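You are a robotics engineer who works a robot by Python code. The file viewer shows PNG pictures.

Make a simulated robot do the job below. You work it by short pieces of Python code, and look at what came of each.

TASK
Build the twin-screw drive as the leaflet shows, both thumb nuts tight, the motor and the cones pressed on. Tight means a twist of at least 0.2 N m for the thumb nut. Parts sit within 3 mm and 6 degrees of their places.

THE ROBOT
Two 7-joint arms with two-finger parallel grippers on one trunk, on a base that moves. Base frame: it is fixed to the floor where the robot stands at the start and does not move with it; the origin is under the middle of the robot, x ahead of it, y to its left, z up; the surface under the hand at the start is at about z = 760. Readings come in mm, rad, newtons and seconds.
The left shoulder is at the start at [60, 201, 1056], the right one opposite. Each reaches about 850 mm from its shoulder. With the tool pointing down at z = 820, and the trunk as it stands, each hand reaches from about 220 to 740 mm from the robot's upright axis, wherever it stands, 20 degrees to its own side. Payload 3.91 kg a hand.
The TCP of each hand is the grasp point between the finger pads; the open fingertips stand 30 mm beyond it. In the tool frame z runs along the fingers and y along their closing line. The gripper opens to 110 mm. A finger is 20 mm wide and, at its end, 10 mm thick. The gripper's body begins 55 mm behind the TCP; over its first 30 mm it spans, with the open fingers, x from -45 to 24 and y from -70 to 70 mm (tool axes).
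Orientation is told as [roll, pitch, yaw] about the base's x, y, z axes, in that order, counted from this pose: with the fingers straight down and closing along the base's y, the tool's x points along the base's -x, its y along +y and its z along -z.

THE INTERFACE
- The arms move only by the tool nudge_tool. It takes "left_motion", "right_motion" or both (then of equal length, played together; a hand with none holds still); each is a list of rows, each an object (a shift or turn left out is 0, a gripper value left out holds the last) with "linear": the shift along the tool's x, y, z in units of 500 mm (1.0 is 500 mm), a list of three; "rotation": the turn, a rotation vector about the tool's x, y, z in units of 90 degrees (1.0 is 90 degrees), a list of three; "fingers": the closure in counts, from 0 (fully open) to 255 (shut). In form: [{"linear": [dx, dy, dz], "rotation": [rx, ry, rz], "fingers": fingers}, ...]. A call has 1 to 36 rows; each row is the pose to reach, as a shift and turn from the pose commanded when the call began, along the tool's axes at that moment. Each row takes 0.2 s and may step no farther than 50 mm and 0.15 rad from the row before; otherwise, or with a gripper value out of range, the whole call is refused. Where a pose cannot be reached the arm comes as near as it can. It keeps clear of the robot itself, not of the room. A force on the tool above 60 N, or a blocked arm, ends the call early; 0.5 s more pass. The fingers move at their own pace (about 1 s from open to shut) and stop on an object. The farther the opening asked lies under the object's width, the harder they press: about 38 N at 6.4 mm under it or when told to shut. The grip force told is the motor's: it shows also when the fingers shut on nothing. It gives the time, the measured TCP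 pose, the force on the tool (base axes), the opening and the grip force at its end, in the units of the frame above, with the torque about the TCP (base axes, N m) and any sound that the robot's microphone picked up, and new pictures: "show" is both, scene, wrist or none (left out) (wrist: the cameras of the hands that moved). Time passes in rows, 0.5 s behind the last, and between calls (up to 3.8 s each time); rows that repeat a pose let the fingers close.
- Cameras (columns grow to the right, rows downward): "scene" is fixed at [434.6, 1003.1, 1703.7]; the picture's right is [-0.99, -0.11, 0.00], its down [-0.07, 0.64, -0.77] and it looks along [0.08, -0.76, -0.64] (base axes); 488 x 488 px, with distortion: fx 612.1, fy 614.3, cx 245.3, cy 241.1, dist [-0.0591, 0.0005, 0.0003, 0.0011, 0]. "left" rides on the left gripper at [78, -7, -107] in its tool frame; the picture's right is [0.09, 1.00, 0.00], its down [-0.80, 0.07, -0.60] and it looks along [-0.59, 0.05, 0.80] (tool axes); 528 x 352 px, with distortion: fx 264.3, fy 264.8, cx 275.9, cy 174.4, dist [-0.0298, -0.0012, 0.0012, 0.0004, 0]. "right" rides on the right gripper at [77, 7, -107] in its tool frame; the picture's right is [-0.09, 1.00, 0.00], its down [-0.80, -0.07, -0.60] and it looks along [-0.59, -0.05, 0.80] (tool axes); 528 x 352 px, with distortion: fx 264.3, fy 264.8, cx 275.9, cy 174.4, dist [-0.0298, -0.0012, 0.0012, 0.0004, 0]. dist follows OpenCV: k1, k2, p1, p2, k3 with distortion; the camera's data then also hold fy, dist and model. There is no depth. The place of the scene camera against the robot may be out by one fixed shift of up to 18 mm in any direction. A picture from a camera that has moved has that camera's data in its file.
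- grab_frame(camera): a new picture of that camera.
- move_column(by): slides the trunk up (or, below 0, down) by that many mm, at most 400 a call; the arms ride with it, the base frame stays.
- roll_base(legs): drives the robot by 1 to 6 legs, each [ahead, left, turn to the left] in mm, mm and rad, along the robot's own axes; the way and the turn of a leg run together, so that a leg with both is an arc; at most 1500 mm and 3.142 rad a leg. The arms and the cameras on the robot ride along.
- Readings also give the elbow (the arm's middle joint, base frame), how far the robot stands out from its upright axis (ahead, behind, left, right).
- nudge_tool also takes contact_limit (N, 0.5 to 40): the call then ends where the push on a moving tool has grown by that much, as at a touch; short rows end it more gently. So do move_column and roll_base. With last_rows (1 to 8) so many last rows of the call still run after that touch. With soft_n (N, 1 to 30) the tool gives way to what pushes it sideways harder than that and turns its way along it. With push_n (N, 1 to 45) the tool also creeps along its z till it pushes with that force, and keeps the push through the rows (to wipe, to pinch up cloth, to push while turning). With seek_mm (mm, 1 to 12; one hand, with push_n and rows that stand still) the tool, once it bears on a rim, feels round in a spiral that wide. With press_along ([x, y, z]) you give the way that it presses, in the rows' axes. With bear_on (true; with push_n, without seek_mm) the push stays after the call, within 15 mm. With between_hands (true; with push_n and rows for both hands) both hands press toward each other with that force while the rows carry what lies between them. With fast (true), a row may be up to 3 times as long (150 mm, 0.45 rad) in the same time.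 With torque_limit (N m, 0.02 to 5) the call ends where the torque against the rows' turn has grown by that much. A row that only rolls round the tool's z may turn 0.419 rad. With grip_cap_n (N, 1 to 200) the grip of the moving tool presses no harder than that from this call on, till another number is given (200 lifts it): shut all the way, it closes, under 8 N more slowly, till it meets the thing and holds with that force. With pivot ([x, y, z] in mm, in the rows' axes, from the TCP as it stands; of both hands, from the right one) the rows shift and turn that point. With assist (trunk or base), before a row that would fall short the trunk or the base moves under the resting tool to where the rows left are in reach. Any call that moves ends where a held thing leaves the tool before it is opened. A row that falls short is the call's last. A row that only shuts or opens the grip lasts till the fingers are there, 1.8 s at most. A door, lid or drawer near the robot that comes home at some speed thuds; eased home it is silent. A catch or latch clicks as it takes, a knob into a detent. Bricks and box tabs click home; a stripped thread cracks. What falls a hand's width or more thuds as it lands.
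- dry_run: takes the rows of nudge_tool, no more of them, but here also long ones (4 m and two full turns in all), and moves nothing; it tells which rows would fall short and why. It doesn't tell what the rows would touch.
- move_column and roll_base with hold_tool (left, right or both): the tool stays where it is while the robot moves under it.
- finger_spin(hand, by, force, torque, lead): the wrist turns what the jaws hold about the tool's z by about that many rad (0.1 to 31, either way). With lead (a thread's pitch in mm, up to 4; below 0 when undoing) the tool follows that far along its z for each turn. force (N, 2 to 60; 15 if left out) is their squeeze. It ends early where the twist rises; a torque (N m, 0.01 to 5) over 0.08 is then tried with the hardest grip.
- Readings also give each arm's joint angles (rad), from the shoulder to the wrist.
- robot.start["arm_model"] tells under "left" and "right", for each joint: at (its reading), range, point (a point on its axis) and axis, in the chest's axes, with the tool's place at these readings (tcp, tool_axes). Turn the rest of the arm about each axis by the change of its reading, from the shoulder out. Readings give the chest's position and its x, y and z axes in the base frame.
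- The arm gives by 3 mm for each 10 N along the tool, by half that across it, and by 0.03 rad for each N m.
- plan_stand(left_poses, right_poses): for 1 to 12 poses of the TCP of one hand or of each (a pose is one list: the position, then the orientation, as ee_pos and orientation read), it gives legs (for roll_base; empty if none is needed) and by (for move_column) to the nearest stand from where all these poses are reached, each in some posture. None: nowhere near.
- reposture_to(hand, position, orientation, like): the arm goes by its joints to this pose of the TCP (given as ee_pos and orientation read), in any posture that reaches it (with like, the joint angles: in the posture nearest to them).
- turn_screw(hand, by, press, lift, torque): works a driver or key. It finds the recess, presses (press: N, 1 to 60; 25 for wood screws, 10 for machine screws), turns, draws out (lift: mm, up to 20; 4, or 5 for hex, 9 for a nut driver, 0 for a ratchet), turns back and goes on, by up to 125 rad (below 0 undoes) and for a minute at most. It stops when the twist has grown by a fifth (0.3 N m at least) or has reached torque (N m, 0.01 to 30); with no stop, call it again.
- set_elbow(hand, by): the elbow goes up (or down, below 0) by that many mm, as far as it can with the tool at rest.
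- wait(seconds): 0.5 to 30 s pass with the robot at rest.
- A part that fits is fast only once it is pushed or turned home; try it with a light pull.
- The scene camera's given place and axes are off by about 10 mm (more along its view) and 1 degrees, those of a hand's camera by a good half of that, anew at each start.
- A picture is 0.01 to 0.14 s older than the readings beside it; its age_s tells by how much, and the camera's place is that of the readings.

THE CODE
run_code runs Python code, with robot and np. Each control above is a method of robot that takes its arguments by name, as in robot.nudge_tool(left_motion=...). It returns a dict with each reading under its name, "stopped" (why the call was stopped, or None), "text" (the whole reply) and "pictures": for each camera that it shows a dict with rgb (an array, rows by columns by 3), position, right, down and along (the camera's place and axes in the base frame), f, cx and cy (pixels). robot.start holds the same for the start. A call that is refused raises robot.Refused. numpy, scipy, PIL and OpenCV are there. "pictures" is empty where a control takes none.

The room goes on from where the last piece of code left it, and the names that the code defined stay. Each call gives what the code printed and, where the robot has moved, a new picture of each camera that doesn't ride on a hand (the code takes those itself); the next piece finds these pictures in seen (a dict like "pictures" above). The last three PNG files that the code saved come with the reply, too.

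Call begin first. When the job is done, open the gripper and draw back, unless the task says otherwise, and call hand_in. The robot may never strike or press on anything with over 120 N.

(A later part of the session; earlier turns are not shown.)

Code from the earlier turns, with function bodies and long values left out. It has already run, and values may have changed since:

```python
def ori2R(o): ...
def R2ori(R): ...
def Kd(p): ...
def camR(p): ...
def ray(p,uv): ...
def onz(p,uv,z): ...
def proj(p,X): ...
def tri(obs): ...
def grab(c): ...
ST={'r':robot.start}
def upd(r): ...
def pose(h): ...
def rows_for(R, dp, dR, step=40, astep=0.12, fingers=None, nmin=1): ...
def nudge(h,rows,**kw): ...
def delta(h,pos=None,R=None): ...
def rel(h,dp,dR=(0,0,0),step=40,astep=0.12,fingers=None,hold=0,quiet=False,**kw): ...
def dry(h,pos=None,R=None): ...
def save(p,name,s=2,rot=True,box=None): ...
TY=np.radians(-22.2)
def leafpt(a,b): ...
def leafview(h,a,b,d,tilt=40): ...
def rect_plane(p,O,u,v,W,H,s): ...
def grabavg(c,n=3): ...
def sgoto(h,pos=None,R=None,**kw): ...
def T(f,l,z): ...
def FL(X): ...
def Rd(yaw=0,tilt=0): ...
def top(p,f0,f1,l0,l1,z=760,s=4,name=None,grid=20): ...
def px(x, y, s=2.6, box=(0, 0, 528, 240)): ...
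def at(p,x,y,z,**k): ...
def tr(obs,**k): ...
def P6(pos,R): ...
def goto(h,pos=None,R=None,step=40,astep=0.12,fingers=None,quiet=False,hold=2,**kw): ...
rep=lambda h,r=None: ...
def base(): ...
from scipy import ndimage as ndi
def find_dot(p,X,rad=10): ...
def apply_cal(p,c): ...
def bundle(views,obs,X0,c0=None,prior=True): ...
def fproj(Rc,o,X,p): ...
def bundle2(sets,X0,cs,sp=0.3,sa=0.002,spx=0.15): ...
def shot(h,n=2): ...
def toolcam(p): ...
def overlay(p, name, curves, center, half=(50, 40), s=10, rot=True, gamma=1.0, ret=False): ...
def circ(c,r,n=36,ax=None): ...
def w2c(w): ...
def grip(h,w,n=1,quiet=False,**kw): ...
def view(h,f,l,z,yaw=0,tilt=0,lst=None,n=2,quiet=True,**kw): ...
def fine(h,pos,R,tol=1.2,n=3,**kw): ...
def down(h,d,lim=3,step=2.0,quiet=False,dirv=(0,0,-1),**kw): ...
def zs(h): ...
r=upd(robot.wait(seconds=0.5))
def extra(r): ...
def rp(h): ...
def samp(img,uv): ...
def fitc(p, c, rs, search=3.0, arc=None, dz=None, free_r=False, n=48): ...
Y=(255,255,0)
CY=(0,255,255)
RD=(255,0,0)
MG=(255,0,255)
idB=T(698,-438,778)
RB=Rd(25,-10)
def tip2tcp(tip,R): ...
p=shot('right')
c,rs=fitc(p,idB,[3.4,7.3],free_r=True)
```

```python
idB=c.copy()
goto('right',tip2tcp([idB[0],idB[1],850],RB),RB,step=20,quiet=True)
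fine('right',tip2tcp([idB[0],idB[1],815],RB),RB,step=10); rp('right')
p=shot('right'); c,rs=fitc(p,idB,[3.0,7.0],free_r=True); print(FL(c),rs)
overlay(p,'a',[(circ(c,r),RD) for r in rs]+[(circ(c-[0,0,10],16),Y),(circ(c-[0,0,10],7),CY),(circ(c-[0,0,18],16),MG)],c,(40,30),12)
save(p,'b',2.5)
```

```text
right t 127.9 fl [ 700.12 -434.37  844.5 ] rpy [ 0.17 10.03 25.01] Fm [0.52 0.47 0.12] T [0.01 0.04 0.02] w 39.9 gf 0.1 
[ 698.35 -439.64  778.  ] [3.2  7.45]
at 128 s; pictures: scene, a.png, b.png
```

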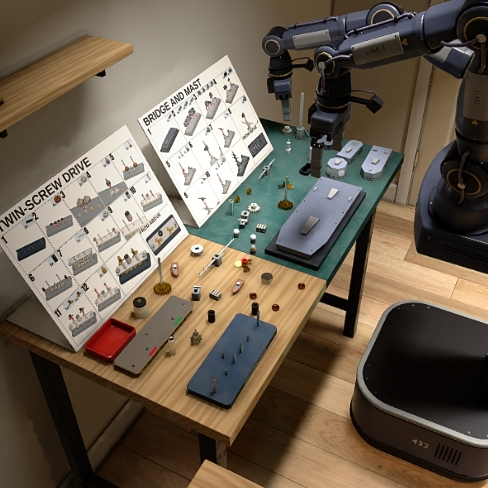

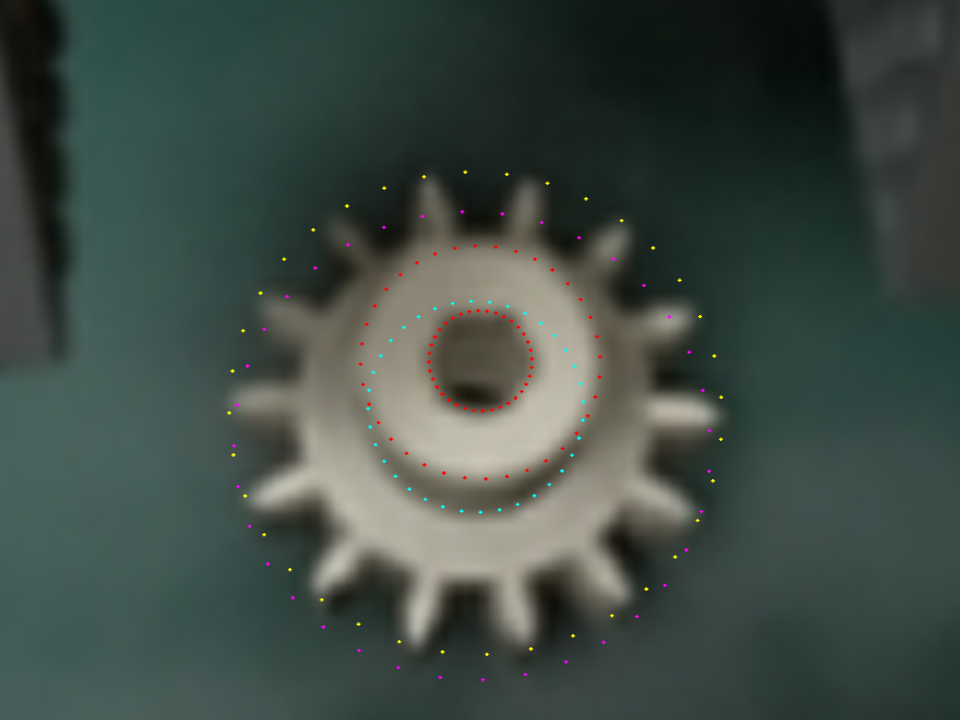

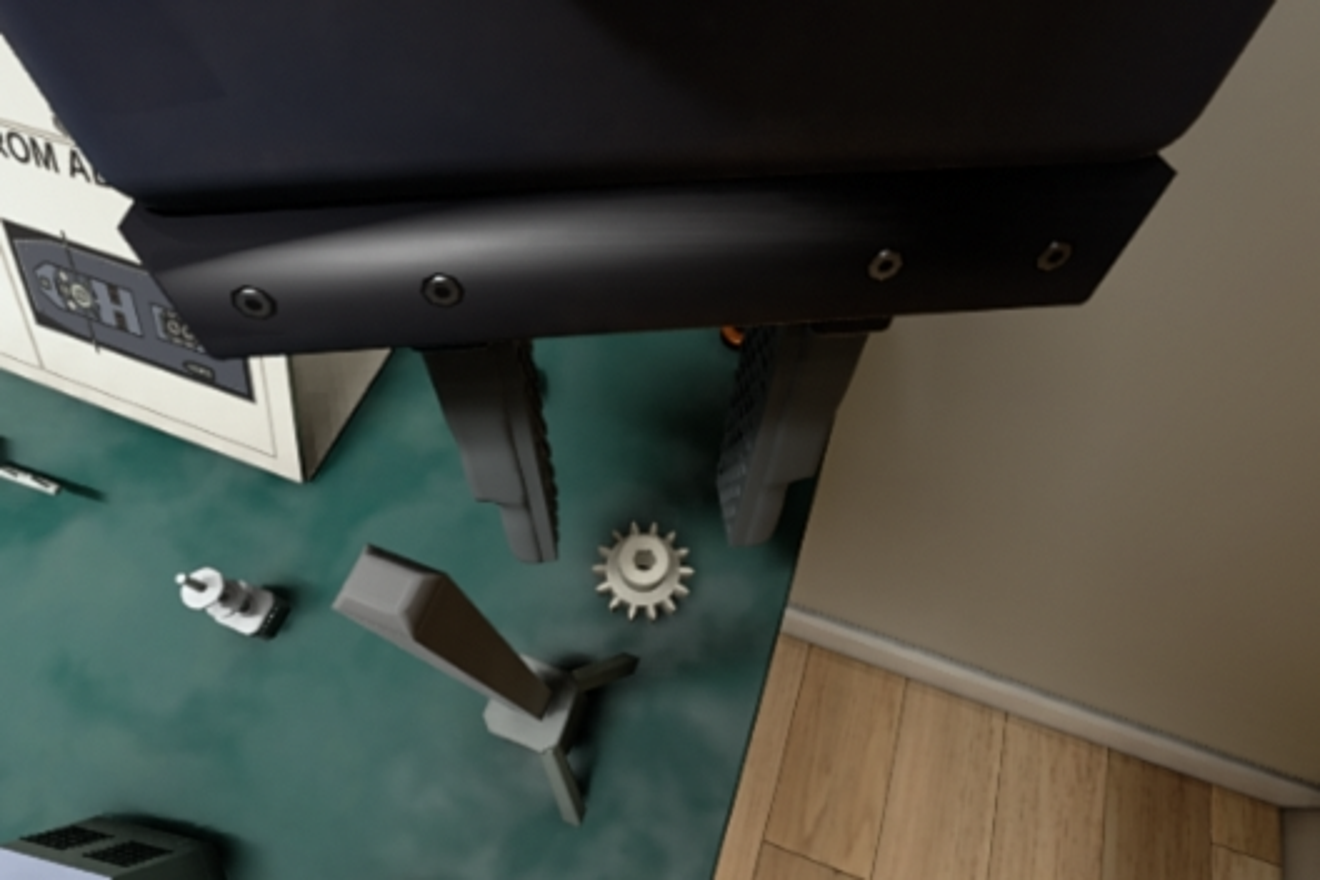

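```python
def rel(h,dp,dR=(0,0,0),step=40,astep=0.12,fingers=None,hold=2,quiet=False,**kw):
    rows=rows_for(pose(h)[1],np.array(dp,float),np.array(dR,float),step,astep,fingers)
    rows+= [rows[-1]]*hold
    r=nudge(h,rows,**kw)
    if not quiet or r['stopped']: rp(h)
    return r
def tip(p): return p['tcp']+p['R']@np.array([0,0,30.])
dp=np.array([c[0],c[1],771.5])-tip(p); print(dp)
r=rel('right',dp,step=4,contact_limit=3)
p=shot('right'); print(FL(tip(p)))
if not r['stopped']:
    grip('right',0,grip_cap_n=15)
    p=shot('right')
save(p,'b',2.5)
```

```text
[  1.07  -1.97 -43.61]
right t 130.7 fl [ 701.18 -436.96  799.7 ] rpy [ 0.17 10.03 25.01] Fm [-0.08  0.07 -0.02] T [ 0.01 -0.03  0.  ] w 39.9 gf 0.0 
[ 698.12 -440.08  770.57]
right t 132.8 fl [ 701.51 -436.71  800.2 ] rpy [-0.23  9.97 25.06] Fm [-0.26 -0.08  0.26] T [0.01 0.03 0.02] w 14.2 gf 14.6
at 133 s; pictures: scene, b.png
```

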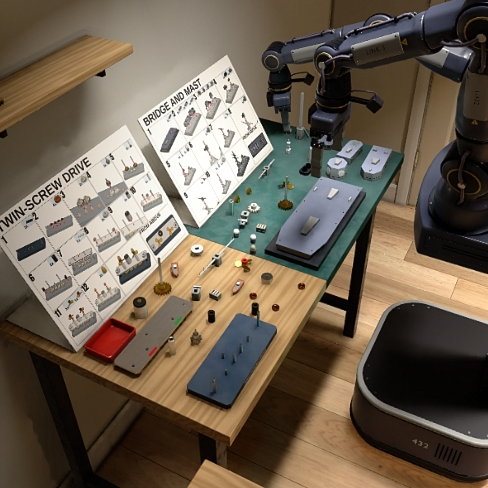

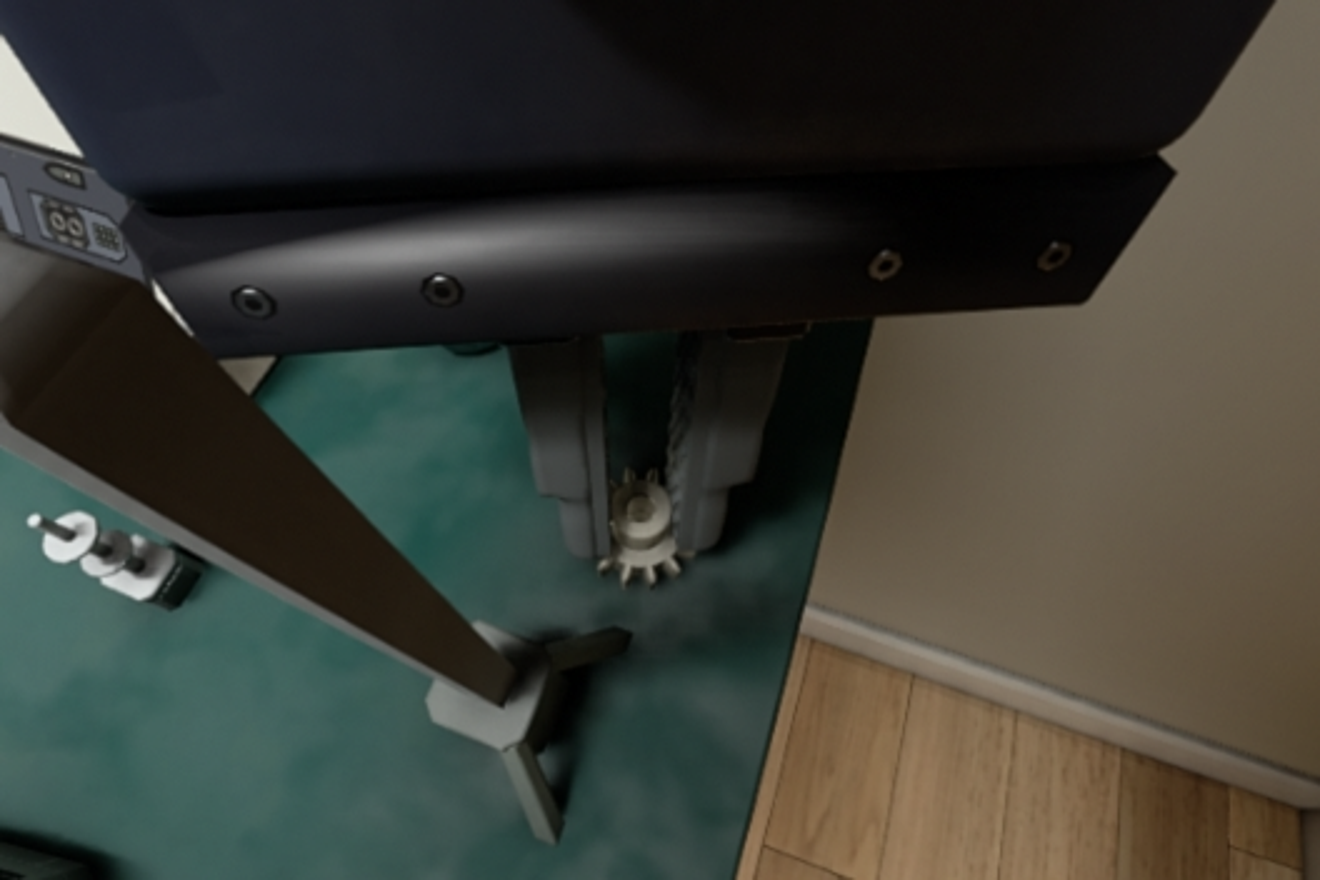

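```python
rel('right',[0,0,60],step=12,hold=0,quiet=True); rel('right',[0,0,125],step=30,quiet=True)
sgoto('right',T(600,-300,985),RB,quiet=True)
sgoto('right',tip2tcp(T(603,-112,900),RB),RB,quiet=True)
fine('right',tip2tcp(T(603,-112,785),RB),RB,step=20); rp('right')
r=down('right',20,2.5,1.5)
p=shot('right'); print(FL(tip(p))); save(p,'b',2.5)
```

```text
SHORT [-1.07  4.87 -0.4 ] 
SHORT [ 2.81 -3.62 -0.54] 
right t 142.3 fl [ 606.78 -110.63  814.3 ] rpy [-0.29 10.03 24.72] Fm [ 0.2   0.22 -0.27] T [ 0.01 -0.02  0.02] w 14.2 gf 14.1 
right t 145.2 fl [ 605.53 -109.96  801.3 ] rpy [-0.29 10.03 24.72] F [-0.5  -0.63  0.3 ] T [-0.    0.01 -0.01] w 14.2 gf 14.6 stopped in row 12 (right hand): the force on the tool changed by as much as was asked; the commanded pose now lies on the row's line, as far along as the tool got
[ 602.26 -112.61  771.09]
at 145 s; pictures: scene, b.png
```

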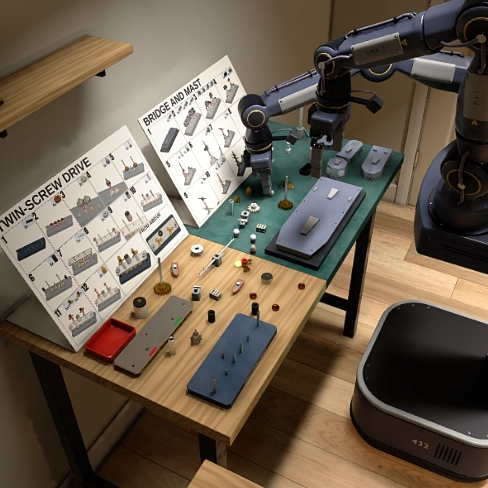

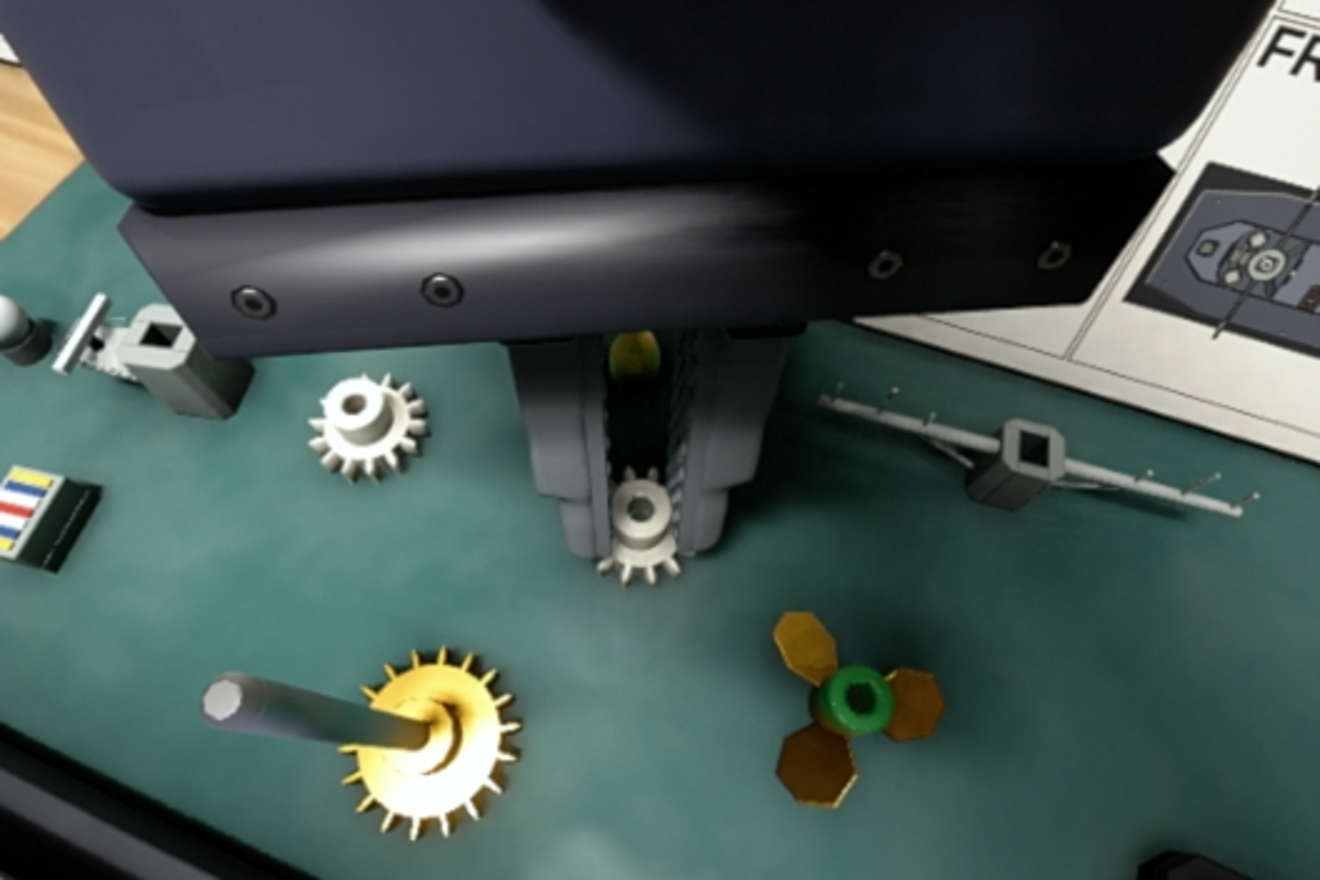

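```python
grip('right',30,quiet=True); rel('right',[0,0,40],step=10,hold=0,quiet=True); rel('right',[0,0,140],quiet=True)
sgoto('right',T(620,-400,990),Rd(45,0),quiet=True,fingers=w2c(46))
RN=Rd(90,15); nutB=T(743.2,-367.5,772.5)
sgoto('right',tip2tcp(nutB+[0,0,180]+T(0,-15,0),RN),RN,quiet=True)
fine('right',tip2tcp(nutB+[0,0,150],RN),RN); rp('right')
p=shot('right'); c,rs=fitc(p,nutB,[3.0,13],free_r=True); print(FL(c),rs)
overlay(p,'a',[(circ(c,r),RD) for r in rs]+[(circ(c-[0,0,12],13),Y)],c,(40,30),12)
save(p,'b',2.5)
```

```text
SHORT [-3.25  2.55  2.02] 
right t 156.0 fl [ 743.14 -374.36  951.9 ] rpy [ -0.23 -14.61  90.1 ] Fm [-0.16 -0.08  0.01] T [-0.    0.01  0.03] w 46.3 gf 0.0 
[ 742.18 -367.92  772.5 ] [ 3.25 12.85]
at 156 s; pictures: scene, a.png, b.png
```

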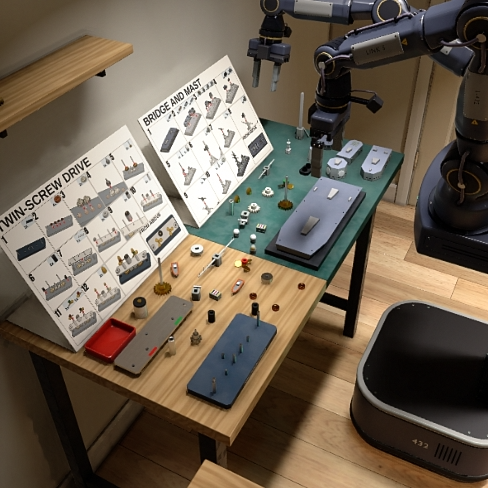

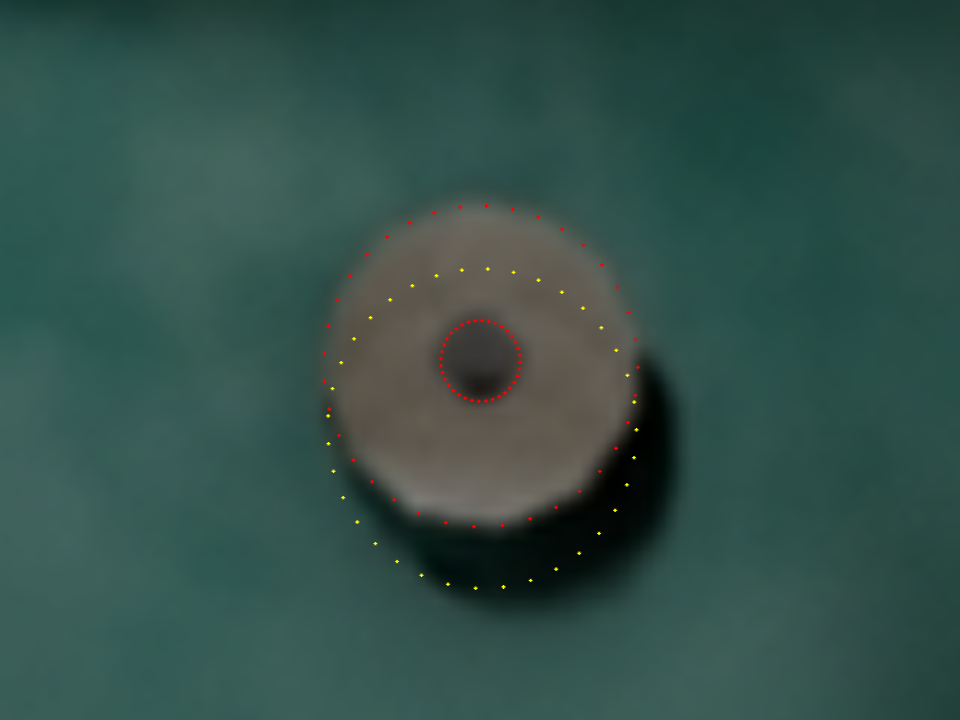

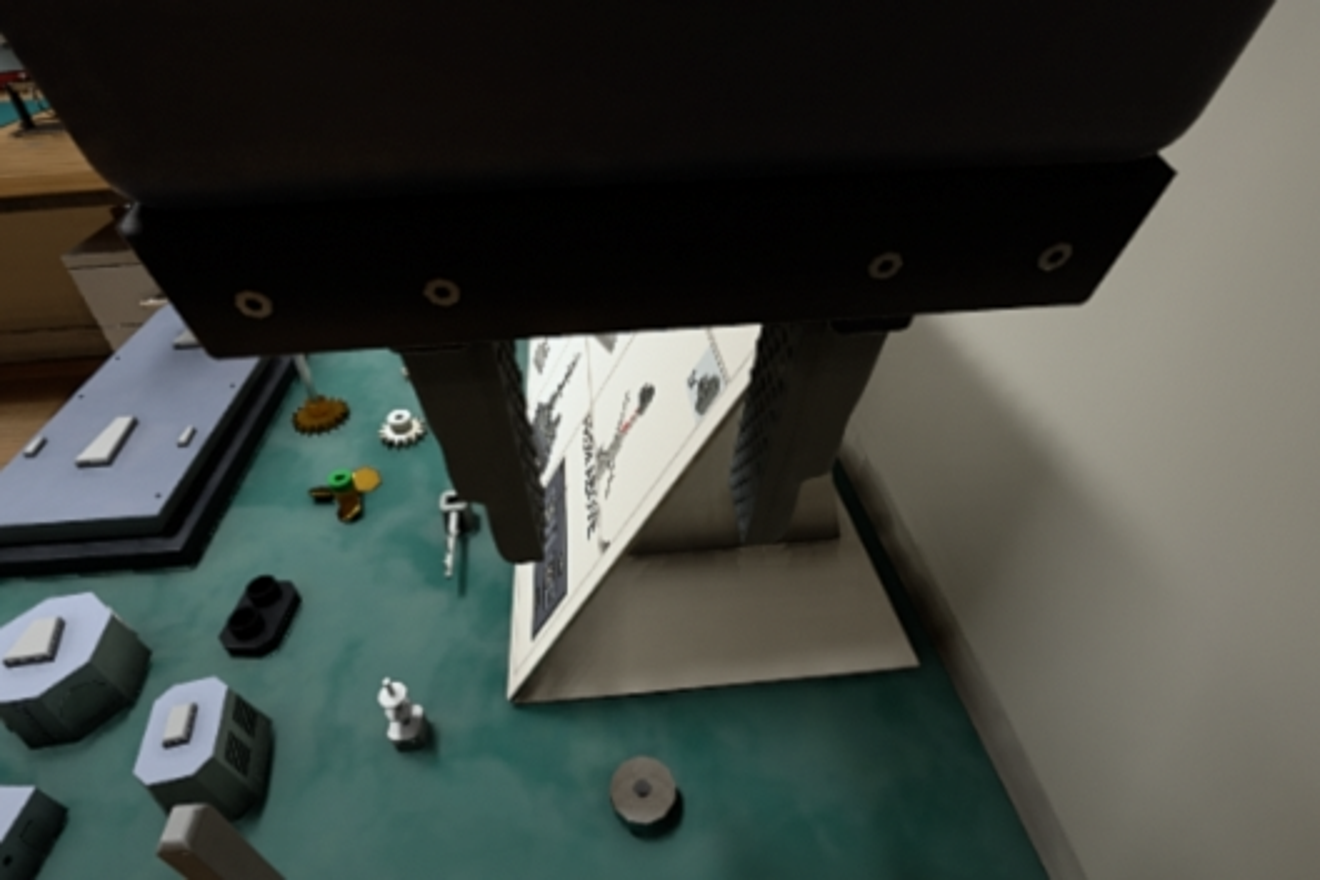

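```python
nutB=c.copy()
goto('right',tip2tcp([c[0],c[1],860],RN),RN,step=15,quiet=True)
r=goto('right',tip2tcp([c[0],c[1],800],RN),RN,step=5,quiet=True,contact_limit=3); rp('right')
p=shot('right'); c,rs=fitc(p,nutB,[3.2,12.9],free_r=True); print(FL(c),rs)
overlay(p,'a',[(circ(c,r),RD) for r in rs]+[(circ(c-[0,0,12],13),Y)],c,(40,30),12,gamma=0.6)
dp=np.array([c[0],c[1],764.5])-tip(p); print(dp)
if not r['stopped'] and np.linalg.norm(dp[:2])<5:
    r=rel('right',dp,step=4,contact_limit=3)
    p=shot('right'); print(FL(tip(p)))
    if not r['stopped']:
        grip('right',0,grip_cap_n=15)
        p=shot('right')
save(p,'b',2.5)
```

```text
right t 160.7 fl [ 742.36 -375.11  828.1 ] rpy [  0.17 -15.01  89.98] Fm [ 0.51 -0.05  0.07] T [ 0.01 -0.02  0.  ] w 46.3 gf 0.0 
[ 743.74 -367.77  772.5 ] [ 3.2  12.95]
[  1.01  -0.41 -35.16]
right t 163.1 fl [ 741.72 -375.38  794.1 ] rpy [  0.17 -15.01  89.98] Fm [-0.16 -0.25 -0.13] T [ 0.02 -0.02  0.01] w 46.3 gf 0.0 
[ 743.38 -368.27  763.1 ]
right t 165.2 fl [ 741.68 -375.82  794.4 ] rpy [  0.23 -15.01  89.98] Fm [0.03 0.17 0.13] T [0.01 0.02 0.  ] w 25.1 gf 14.4
at 165 s; pictures: scene, a.png, b.png
```

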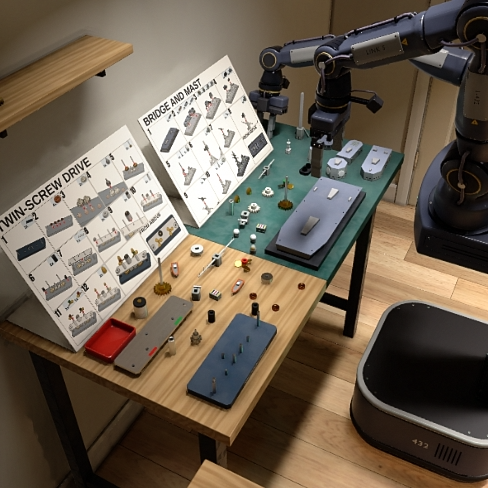

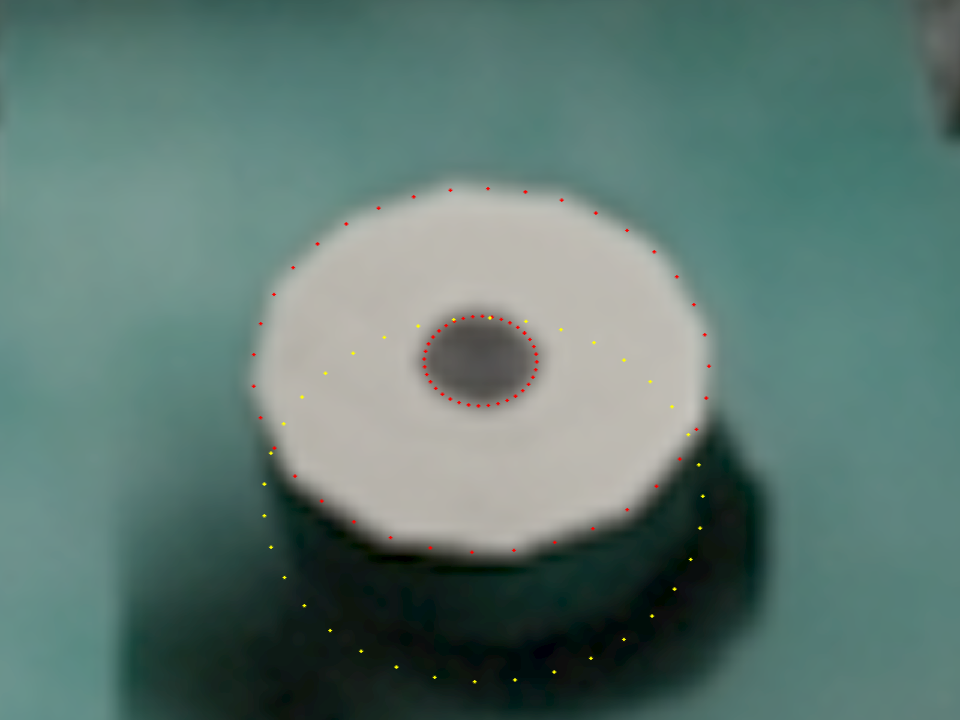

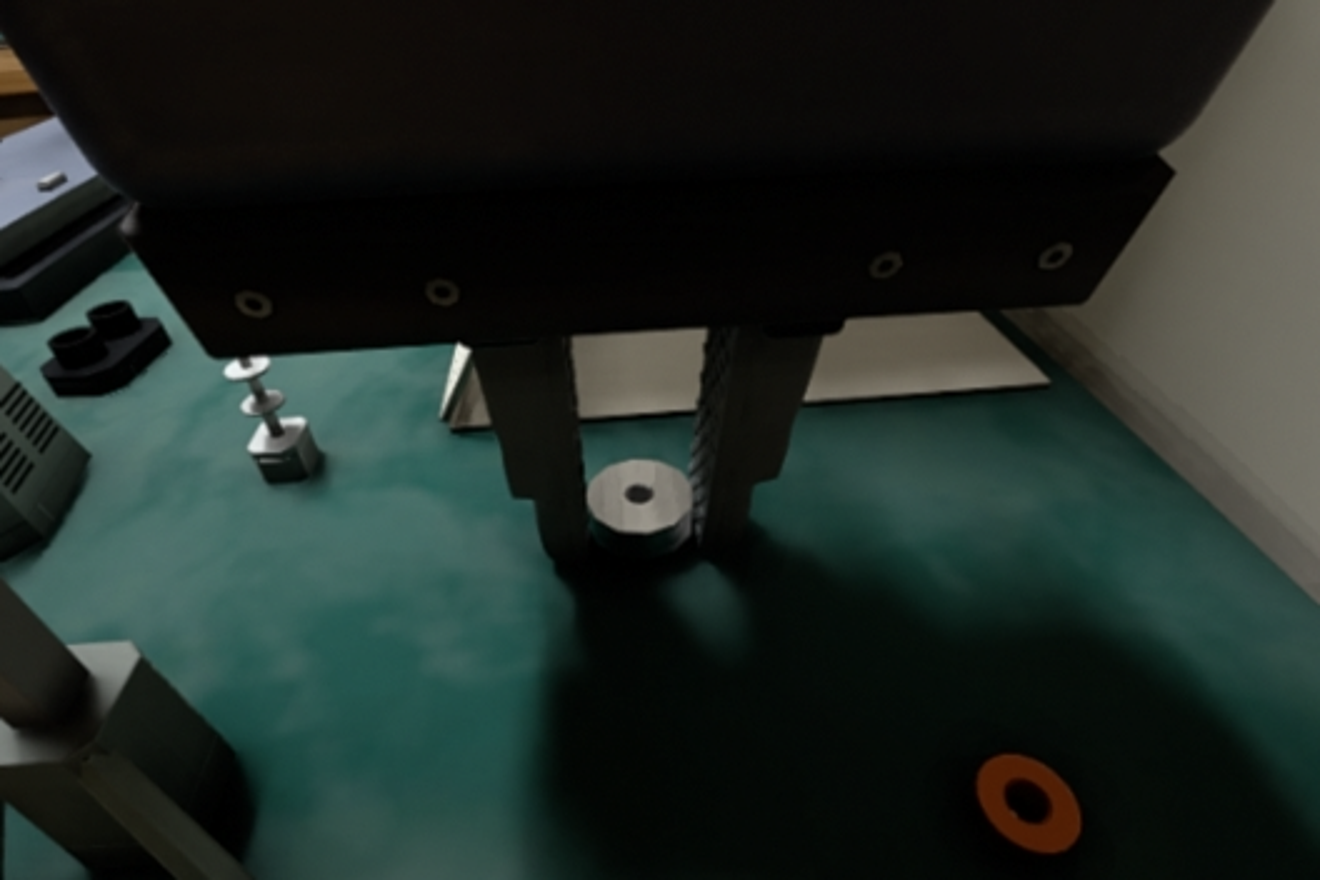

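```python
rel('right',[0,0,50],step=12,hold=0,quiet=True); rel('right',T(0,-8,150),step=30,quiet=True)
R2=Rd(0,15)
sgoto('right',T(620,-330,1000),Rd(45,15),quiet=True)
sgoto('right',tip2tcp(T(605,-248,940),R2),R2,quiet=True)
fine('right',tip2tcp(T(605,-248,778),R2),R2,step=20); rp('right')
r=down('right',20,2.5,1.5)
p=shot('right'); print(FL(tip(p))); save(p,'b',2.5)
```

```text
right t 176.1 fl [ 597.35 -249.49  805.6 ] rpy [ -0.23 -15.07   0.37] Fm [-0.27  0.03 -0.31] T [0.05 0.   0.  ] w 25.1 gf 14.7 
right t 178.8 fl [ 598.35 -248.76  793.4 ] rpy [ -0.23 -15.01   0.14] F [ 0.11 -0.28 -0.4 ] T [-0.01 -0.03  0.  ] w 25.1 gf 14.8 stopped in row 11 (right hand): the force on the tool changed by as much as was asked; the commanded pose now lies on the row's line, as far along as the tool got
[ 604.85 -248.41  763.39]
at 179 s; pictures: scene, b.png
```

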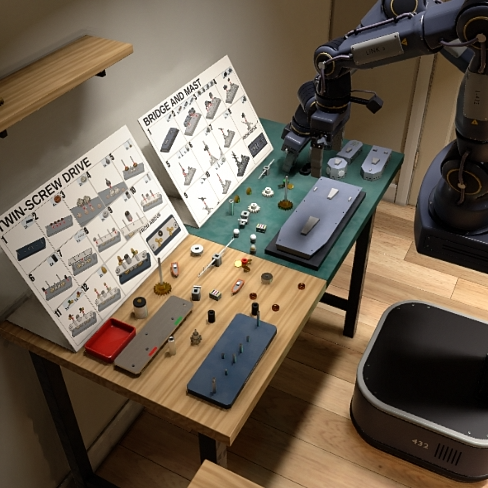

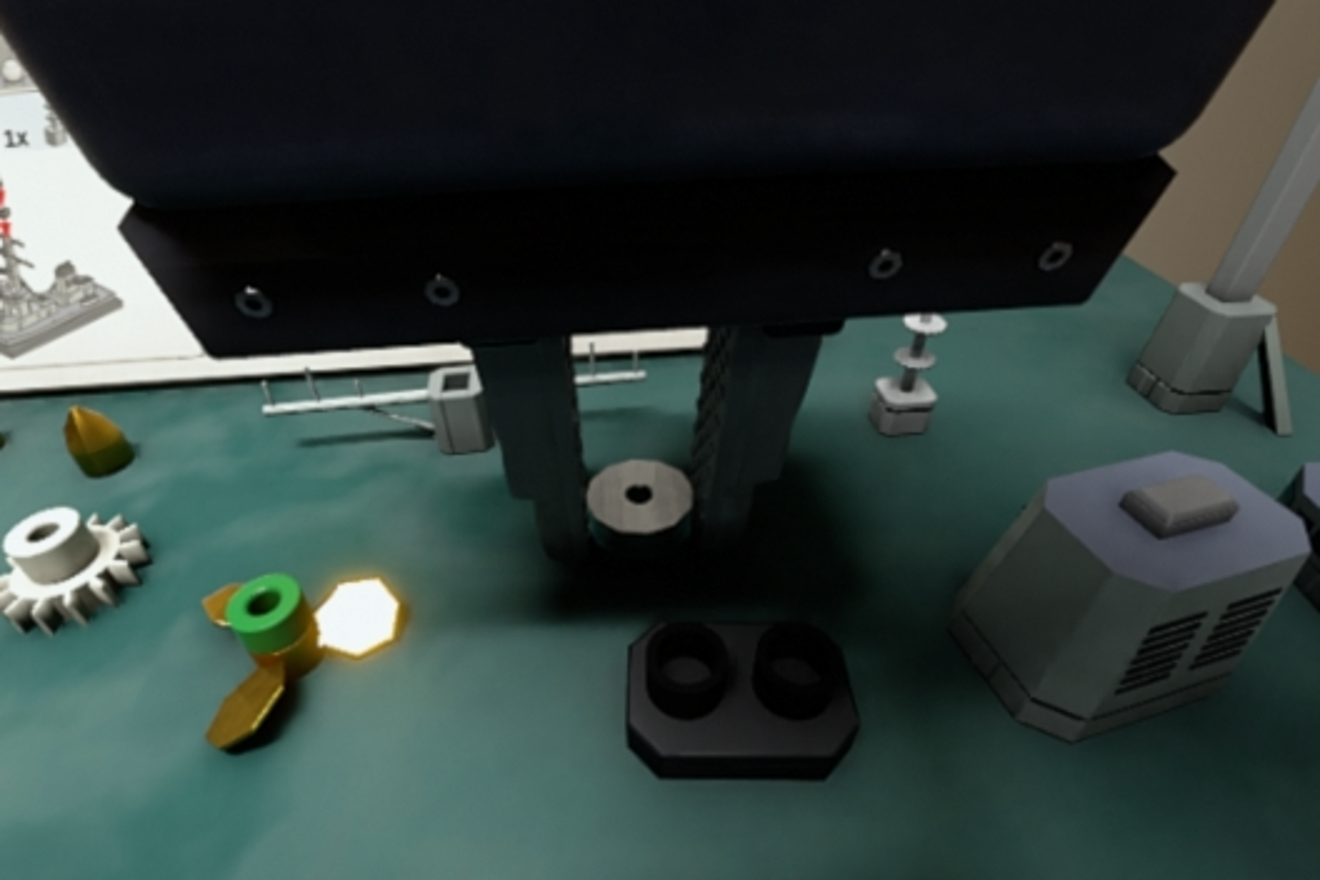

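```python
grip('right',38,quiet=True); rel('right',[0,0,40],step=10,hold=0,quiet=True); rel('right',[0,0,150],quiet=True)
sgoto('right',T(650,-420,990),Rd(0,0),quiet=True,fingers=w2c(36))
print(dry('right',T(800,-442,790),Rd(0,0)))
print(dry('right',T(800,-442,960),Rd(0,0)))
```

```text
right hand would fall short: row 4, 5 (row 4: joint 4 at its end (1 is at the shoulder); short by 10.0 mm and 0.0 rad; no clear posture reaches the last pose from here; it does with the base 100.0 mm ahead and 0.0 to the left; it does with the tool turned by [-0.192, -0.489, 0.0] rad about the base axes; with assist the robot looks for a place from which the rows are in reach)
right hand would fall short: row 3 (row 3: joint 4 at its end (1 is at the shoulder); short by 49.0 mm and 0.0 rad; no clear posture reaches the last pose from here; it does with the base 100.0 mm ahead and 0.0 to the left; it does with the tool turned by [-0.192, -0.489, 0.0] rad about the base axes; with assist the robot looks for a place from which the rows are in reach)
at 184 s; pictures: scene
```

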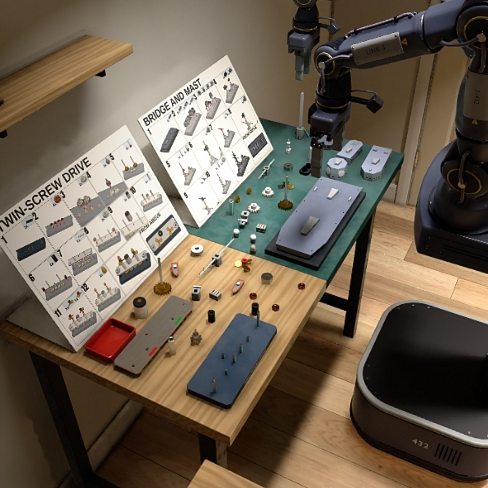

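```python
q1=view('right',450,-470,1000,0,0)
q1=view('right',300,-520,1000,20,-10)
q2=view('right',290,-620,1000,40,-10)
save(q1,'a',2.6,box=(0,0,528,240)); save(q2,'b',2.6,box=(0,0,528,240))
```

```text
SHORT [-5.08 -2.5   0.8 ] 
SHORT [-3.24 -2.69  3.2 ]
at 189 s; pictures: scene, a.png, b.png
```

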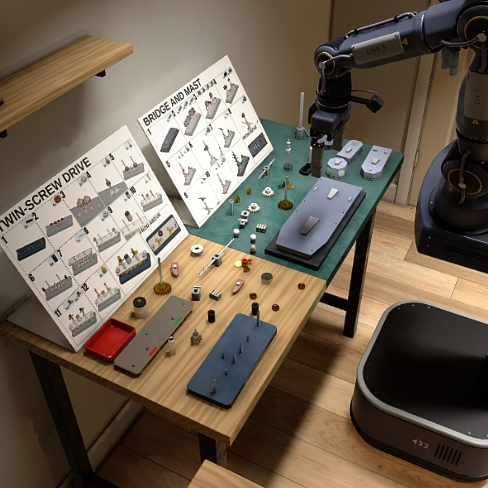

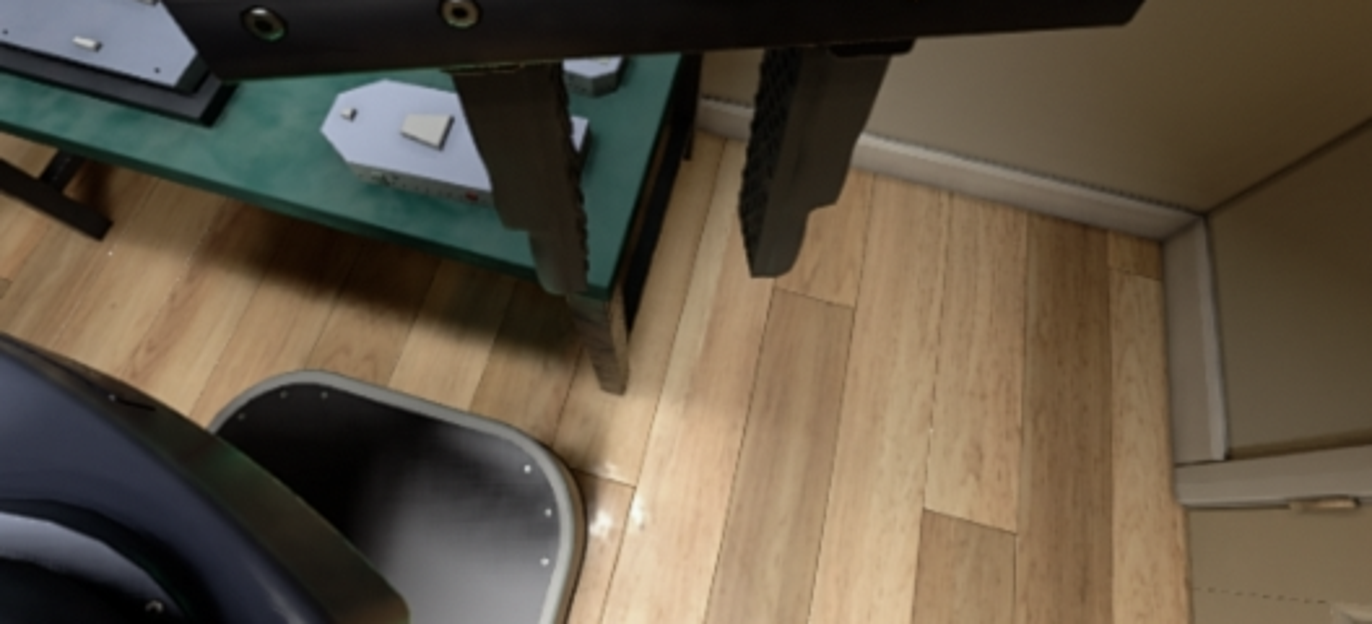

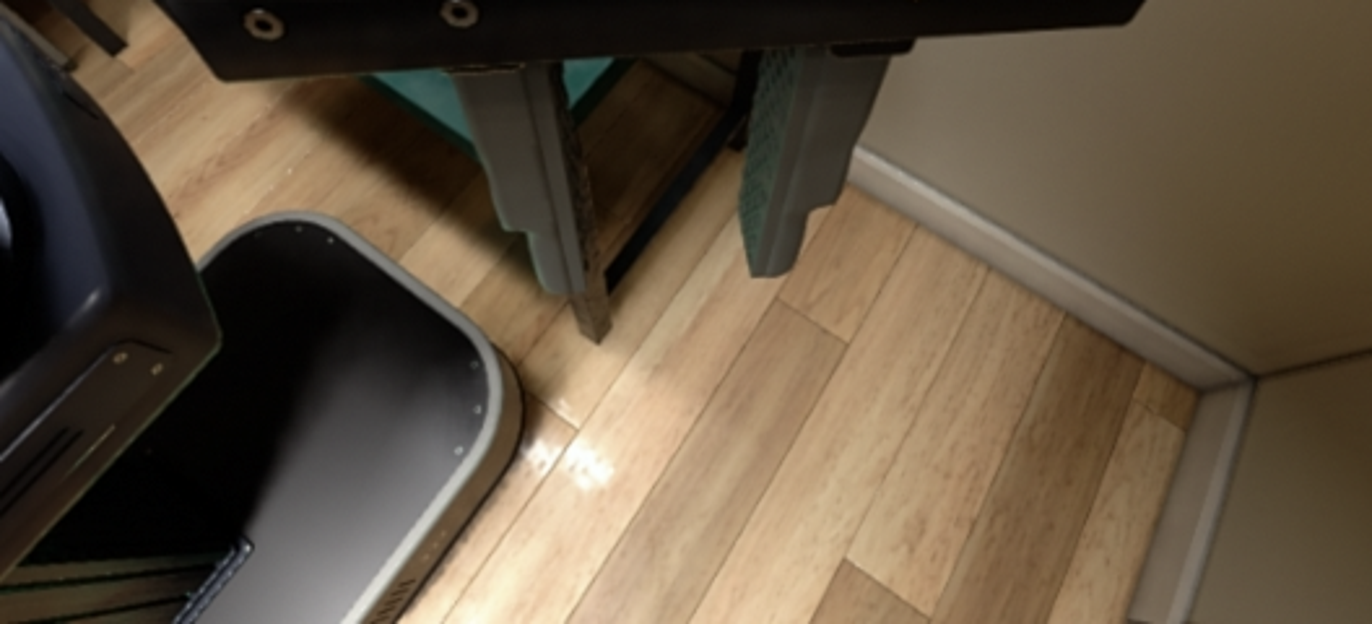

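```python
print('leg',tr([(q1,622,395),(q2,599,344)]),at(q1,622,395,0),at(q1,602,389,0),at(q1,101,241,0))
print('rivet',tr([(q1,528,468),(q2,473,365)]),tr([(q1,324,395),(q2,331,240)]))
zb=tr([(q1,528,468),(q2,473,365)])[0][2]
print('base front',[at(q1,x,y,zb) for x,y in [(330,372),(400,391),(480,418),(540,445),(575,490),(578,560)]])
print('trunk corner',tr([(q1,408,612),(q2,221,338)]))
print('trunk',[at(q2,x,y,z) for x,y in [(110,100),(160,175),(20,20)] for z in (700,800)])
print('table corner',at(q1,607,290,760))
```

```text
leg (array([ 395.88, -447.43,  -24.89]), np.float64(0.5)) [ 390.19 -449.27    0.  ] [ 390.57 -416.11    0.  ] [389.22 511.78   0.  ]
rivet (array([ 246.92, -386.98,  259.2 ]), np.float64(0.1)) (array([ 258.57, -109.46,  238.94]), np.float64(0.5))
base front [array([ 283.48, -113.59,  259.2 ]), array([ 286.35, -206.83,  259.2 ]), array([ 283.55, -312.6 ,  259.2 ]), array([ 274.19, -392.07,  259.2 ]), array([ 238.92, -447.04,  259.2 ]), array([ 171.98, -472.38,  259.2 ])]
trunk corner (array([ 179.82, -454.45,  811.99]), np.float64(2.0))
trunk [array([ 227.88, -176.83,  700.  ]), array([ 229.84, -288.5 ,  800.  ]), array([ 211.2 , -258.96,  700.  ]), array([ 217.07, -351.39,  800.  ]), array([230.4 , -51.95, 700.  ]), array([ 231.77, -192.88,  800.  ])]
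table corner [ 337.59 -483.82  760.  ]
at 189 s; pictures: none, as the robot has not moved
```

```python
goto('right',T(450,-470,1010),Rd(0,0),quiet=True)
r=upd(robot.roll_base(legs=[[55,0,0]])); print(extra(r)); base()
w4=T(800,-442,766)
sgoto('right',T(720,-445,975),Rd(0,0),quiet=True)
sgoto('right',T(785,-445,950),Rd(0,0),quiet=True)
print(dry('right',T(800,-442,850),Rd(0,0)))
p=shot('right'); save(p,'b',2.5); rp('right')
```

```text
SHORT [ 5.74  2.49 -1.8 ] 

base [ 103.81 -227.11    0.  ] 0.8859700211333755 trunk [-500.0, 90.0] [454.0, 287.0, 379.0, 358.0]
SHORT [0.61 3.86 2.  ] 
SHORT [-0.27 -5.28  0.7 ] 
every row is in reach
right t 195.1 fl [ 786.75 -449.99  950.7 ] rpy [ 0.29 -0.17 -0.2 ] Fm [ 0.67 -0.1   0.28] T [-0.04  0.05 -0.01] w 36.3 gf 0.1
at 195 s; pictures: scene, b.png
```

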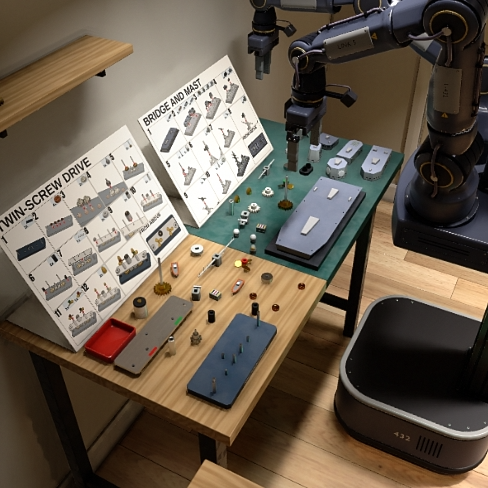

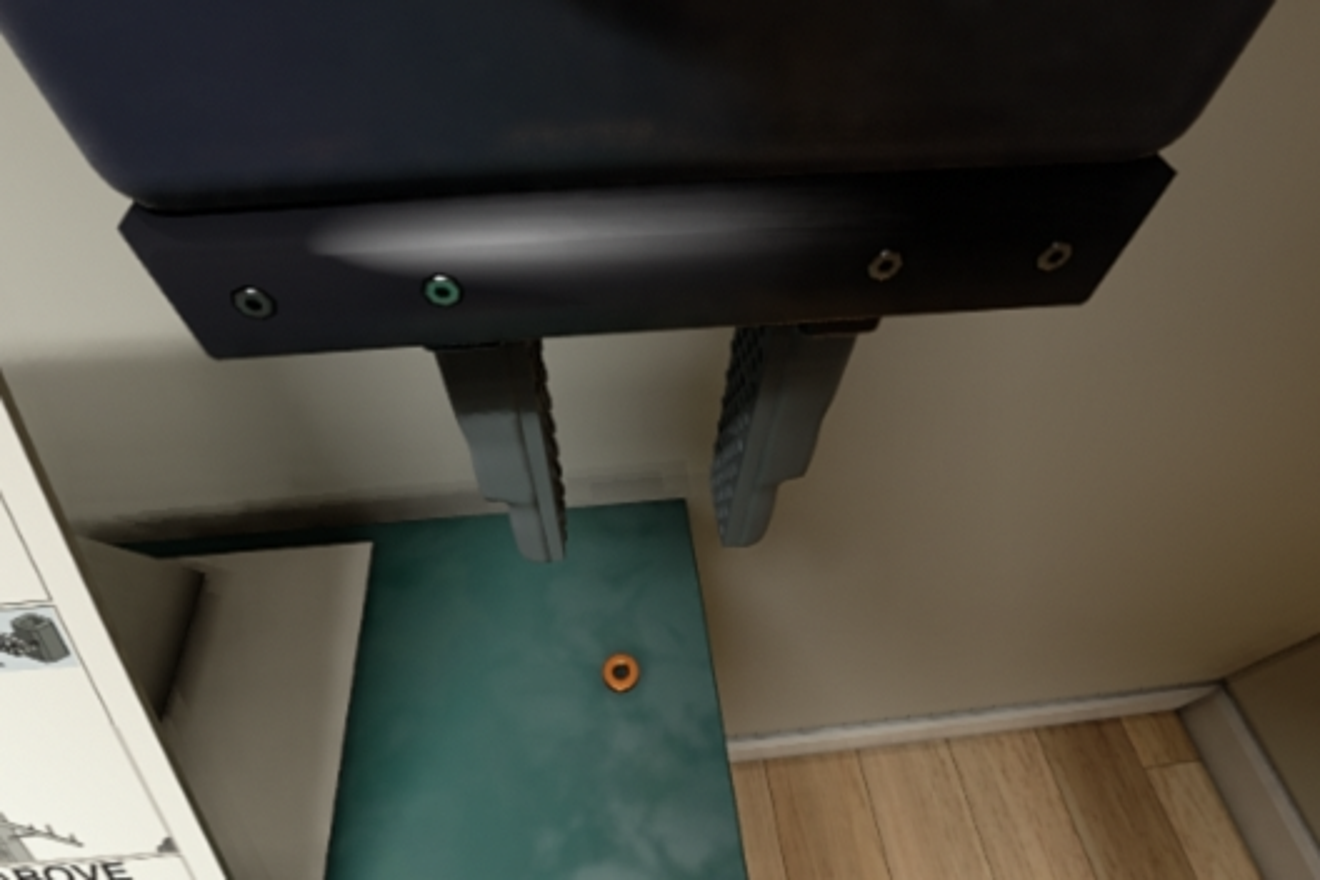

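```python
def wait(t=0.5): return upd(robot.wait(seconds=t))
for i in range(3): wait(); rp('right')
goto('right',T(800,-442,830),Rd(0,0),step=20)
for i in range(4): wait(); rp('right'); print(zs('right'))
p=shot('right'); c,rs=fitc(p,w4,[3.4,8],free_r=True); print(FL(c),rs)
overlay(p,'a',[(circ(c,r),RD) for r in rs]+[(circ(c-[0,0,6],8),Y)],c,(30,22),16,gamma=0.6)
```

```text
right t 195.6 fl [ 787.02 -449.88  950.5 ] rpy [ 0.17 -0.29 -0.2 ] Fm [-0.13 -0.01  0.08] T [0.03 0.01 0.  ] w 36.3 gf 0.1 
right t 196.1 fl [ 787.06 -449.97  950.5 ] rpy [ 0.17 -0.29 -0.2 ] Fm [ 0.24 -0.08 -0.18] T [0.02 0.01 0.03] w 36.3 gf 0.1 
right t 196.6 fl [ 787.06 -449.97  950.5 ] rpy [ 0.29 -0.17 -0.2 ] Fm [-0.27  0.28 -0.27] T [-0.    0.01  0.  ] w 36.3 gf 0.1 
right t 198.5 fl [ 798.89 -442.44  828.7 ] rpy [-0.17 -0.34  0.08] Fm [ 0.12  0.5  -0.37] T [-0.    0.01  0.01] w 36.3 gf 0.0 
right t 199.0 fl [ 798.93 -442.    828.6 ] rpy [-0.17 -0.34  0.08] Fm [-0.1  -0.21 -0.03] T [-0.01  0.02  0.  ] w 36.3 gf 0.0 
[ 797.88 -440.97  828.82]
right t 199.5 fl [ 798.93 -442.    828.6 ] rpy [-0.17 -0.34  0.08] Fm [-0.07 -0.07 -0.56] T [ 0.01 -0.01  0.02] w 36.3 gf 0.2 
[ 797.87 -440.96  828.82]
right t 200.0 fl [ 798.93 -442.    828.6 ] rpy [-0.17 -0.34  0.08] Fm [-0.3   0.47 -0.07] T [ 0.04 -0.    0.01] w 36.3 gf 0.0 
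[ 797.88 -440.97  828.82]
right t 200.6 fl [ 798.93 -442.    828.6 ] rpy [-0.17 -0.34  0.08] Fm [ 0.24 -0.16 -0.23] T [ 0.02  0.03 -0.03] w 36.3 gf 0.1 
[ 797.87 -440.97  828.82]
[ 799.55 -441.7   766.  ] [3.6 7.8]
at 201 s; pictures: scene, a.png
```

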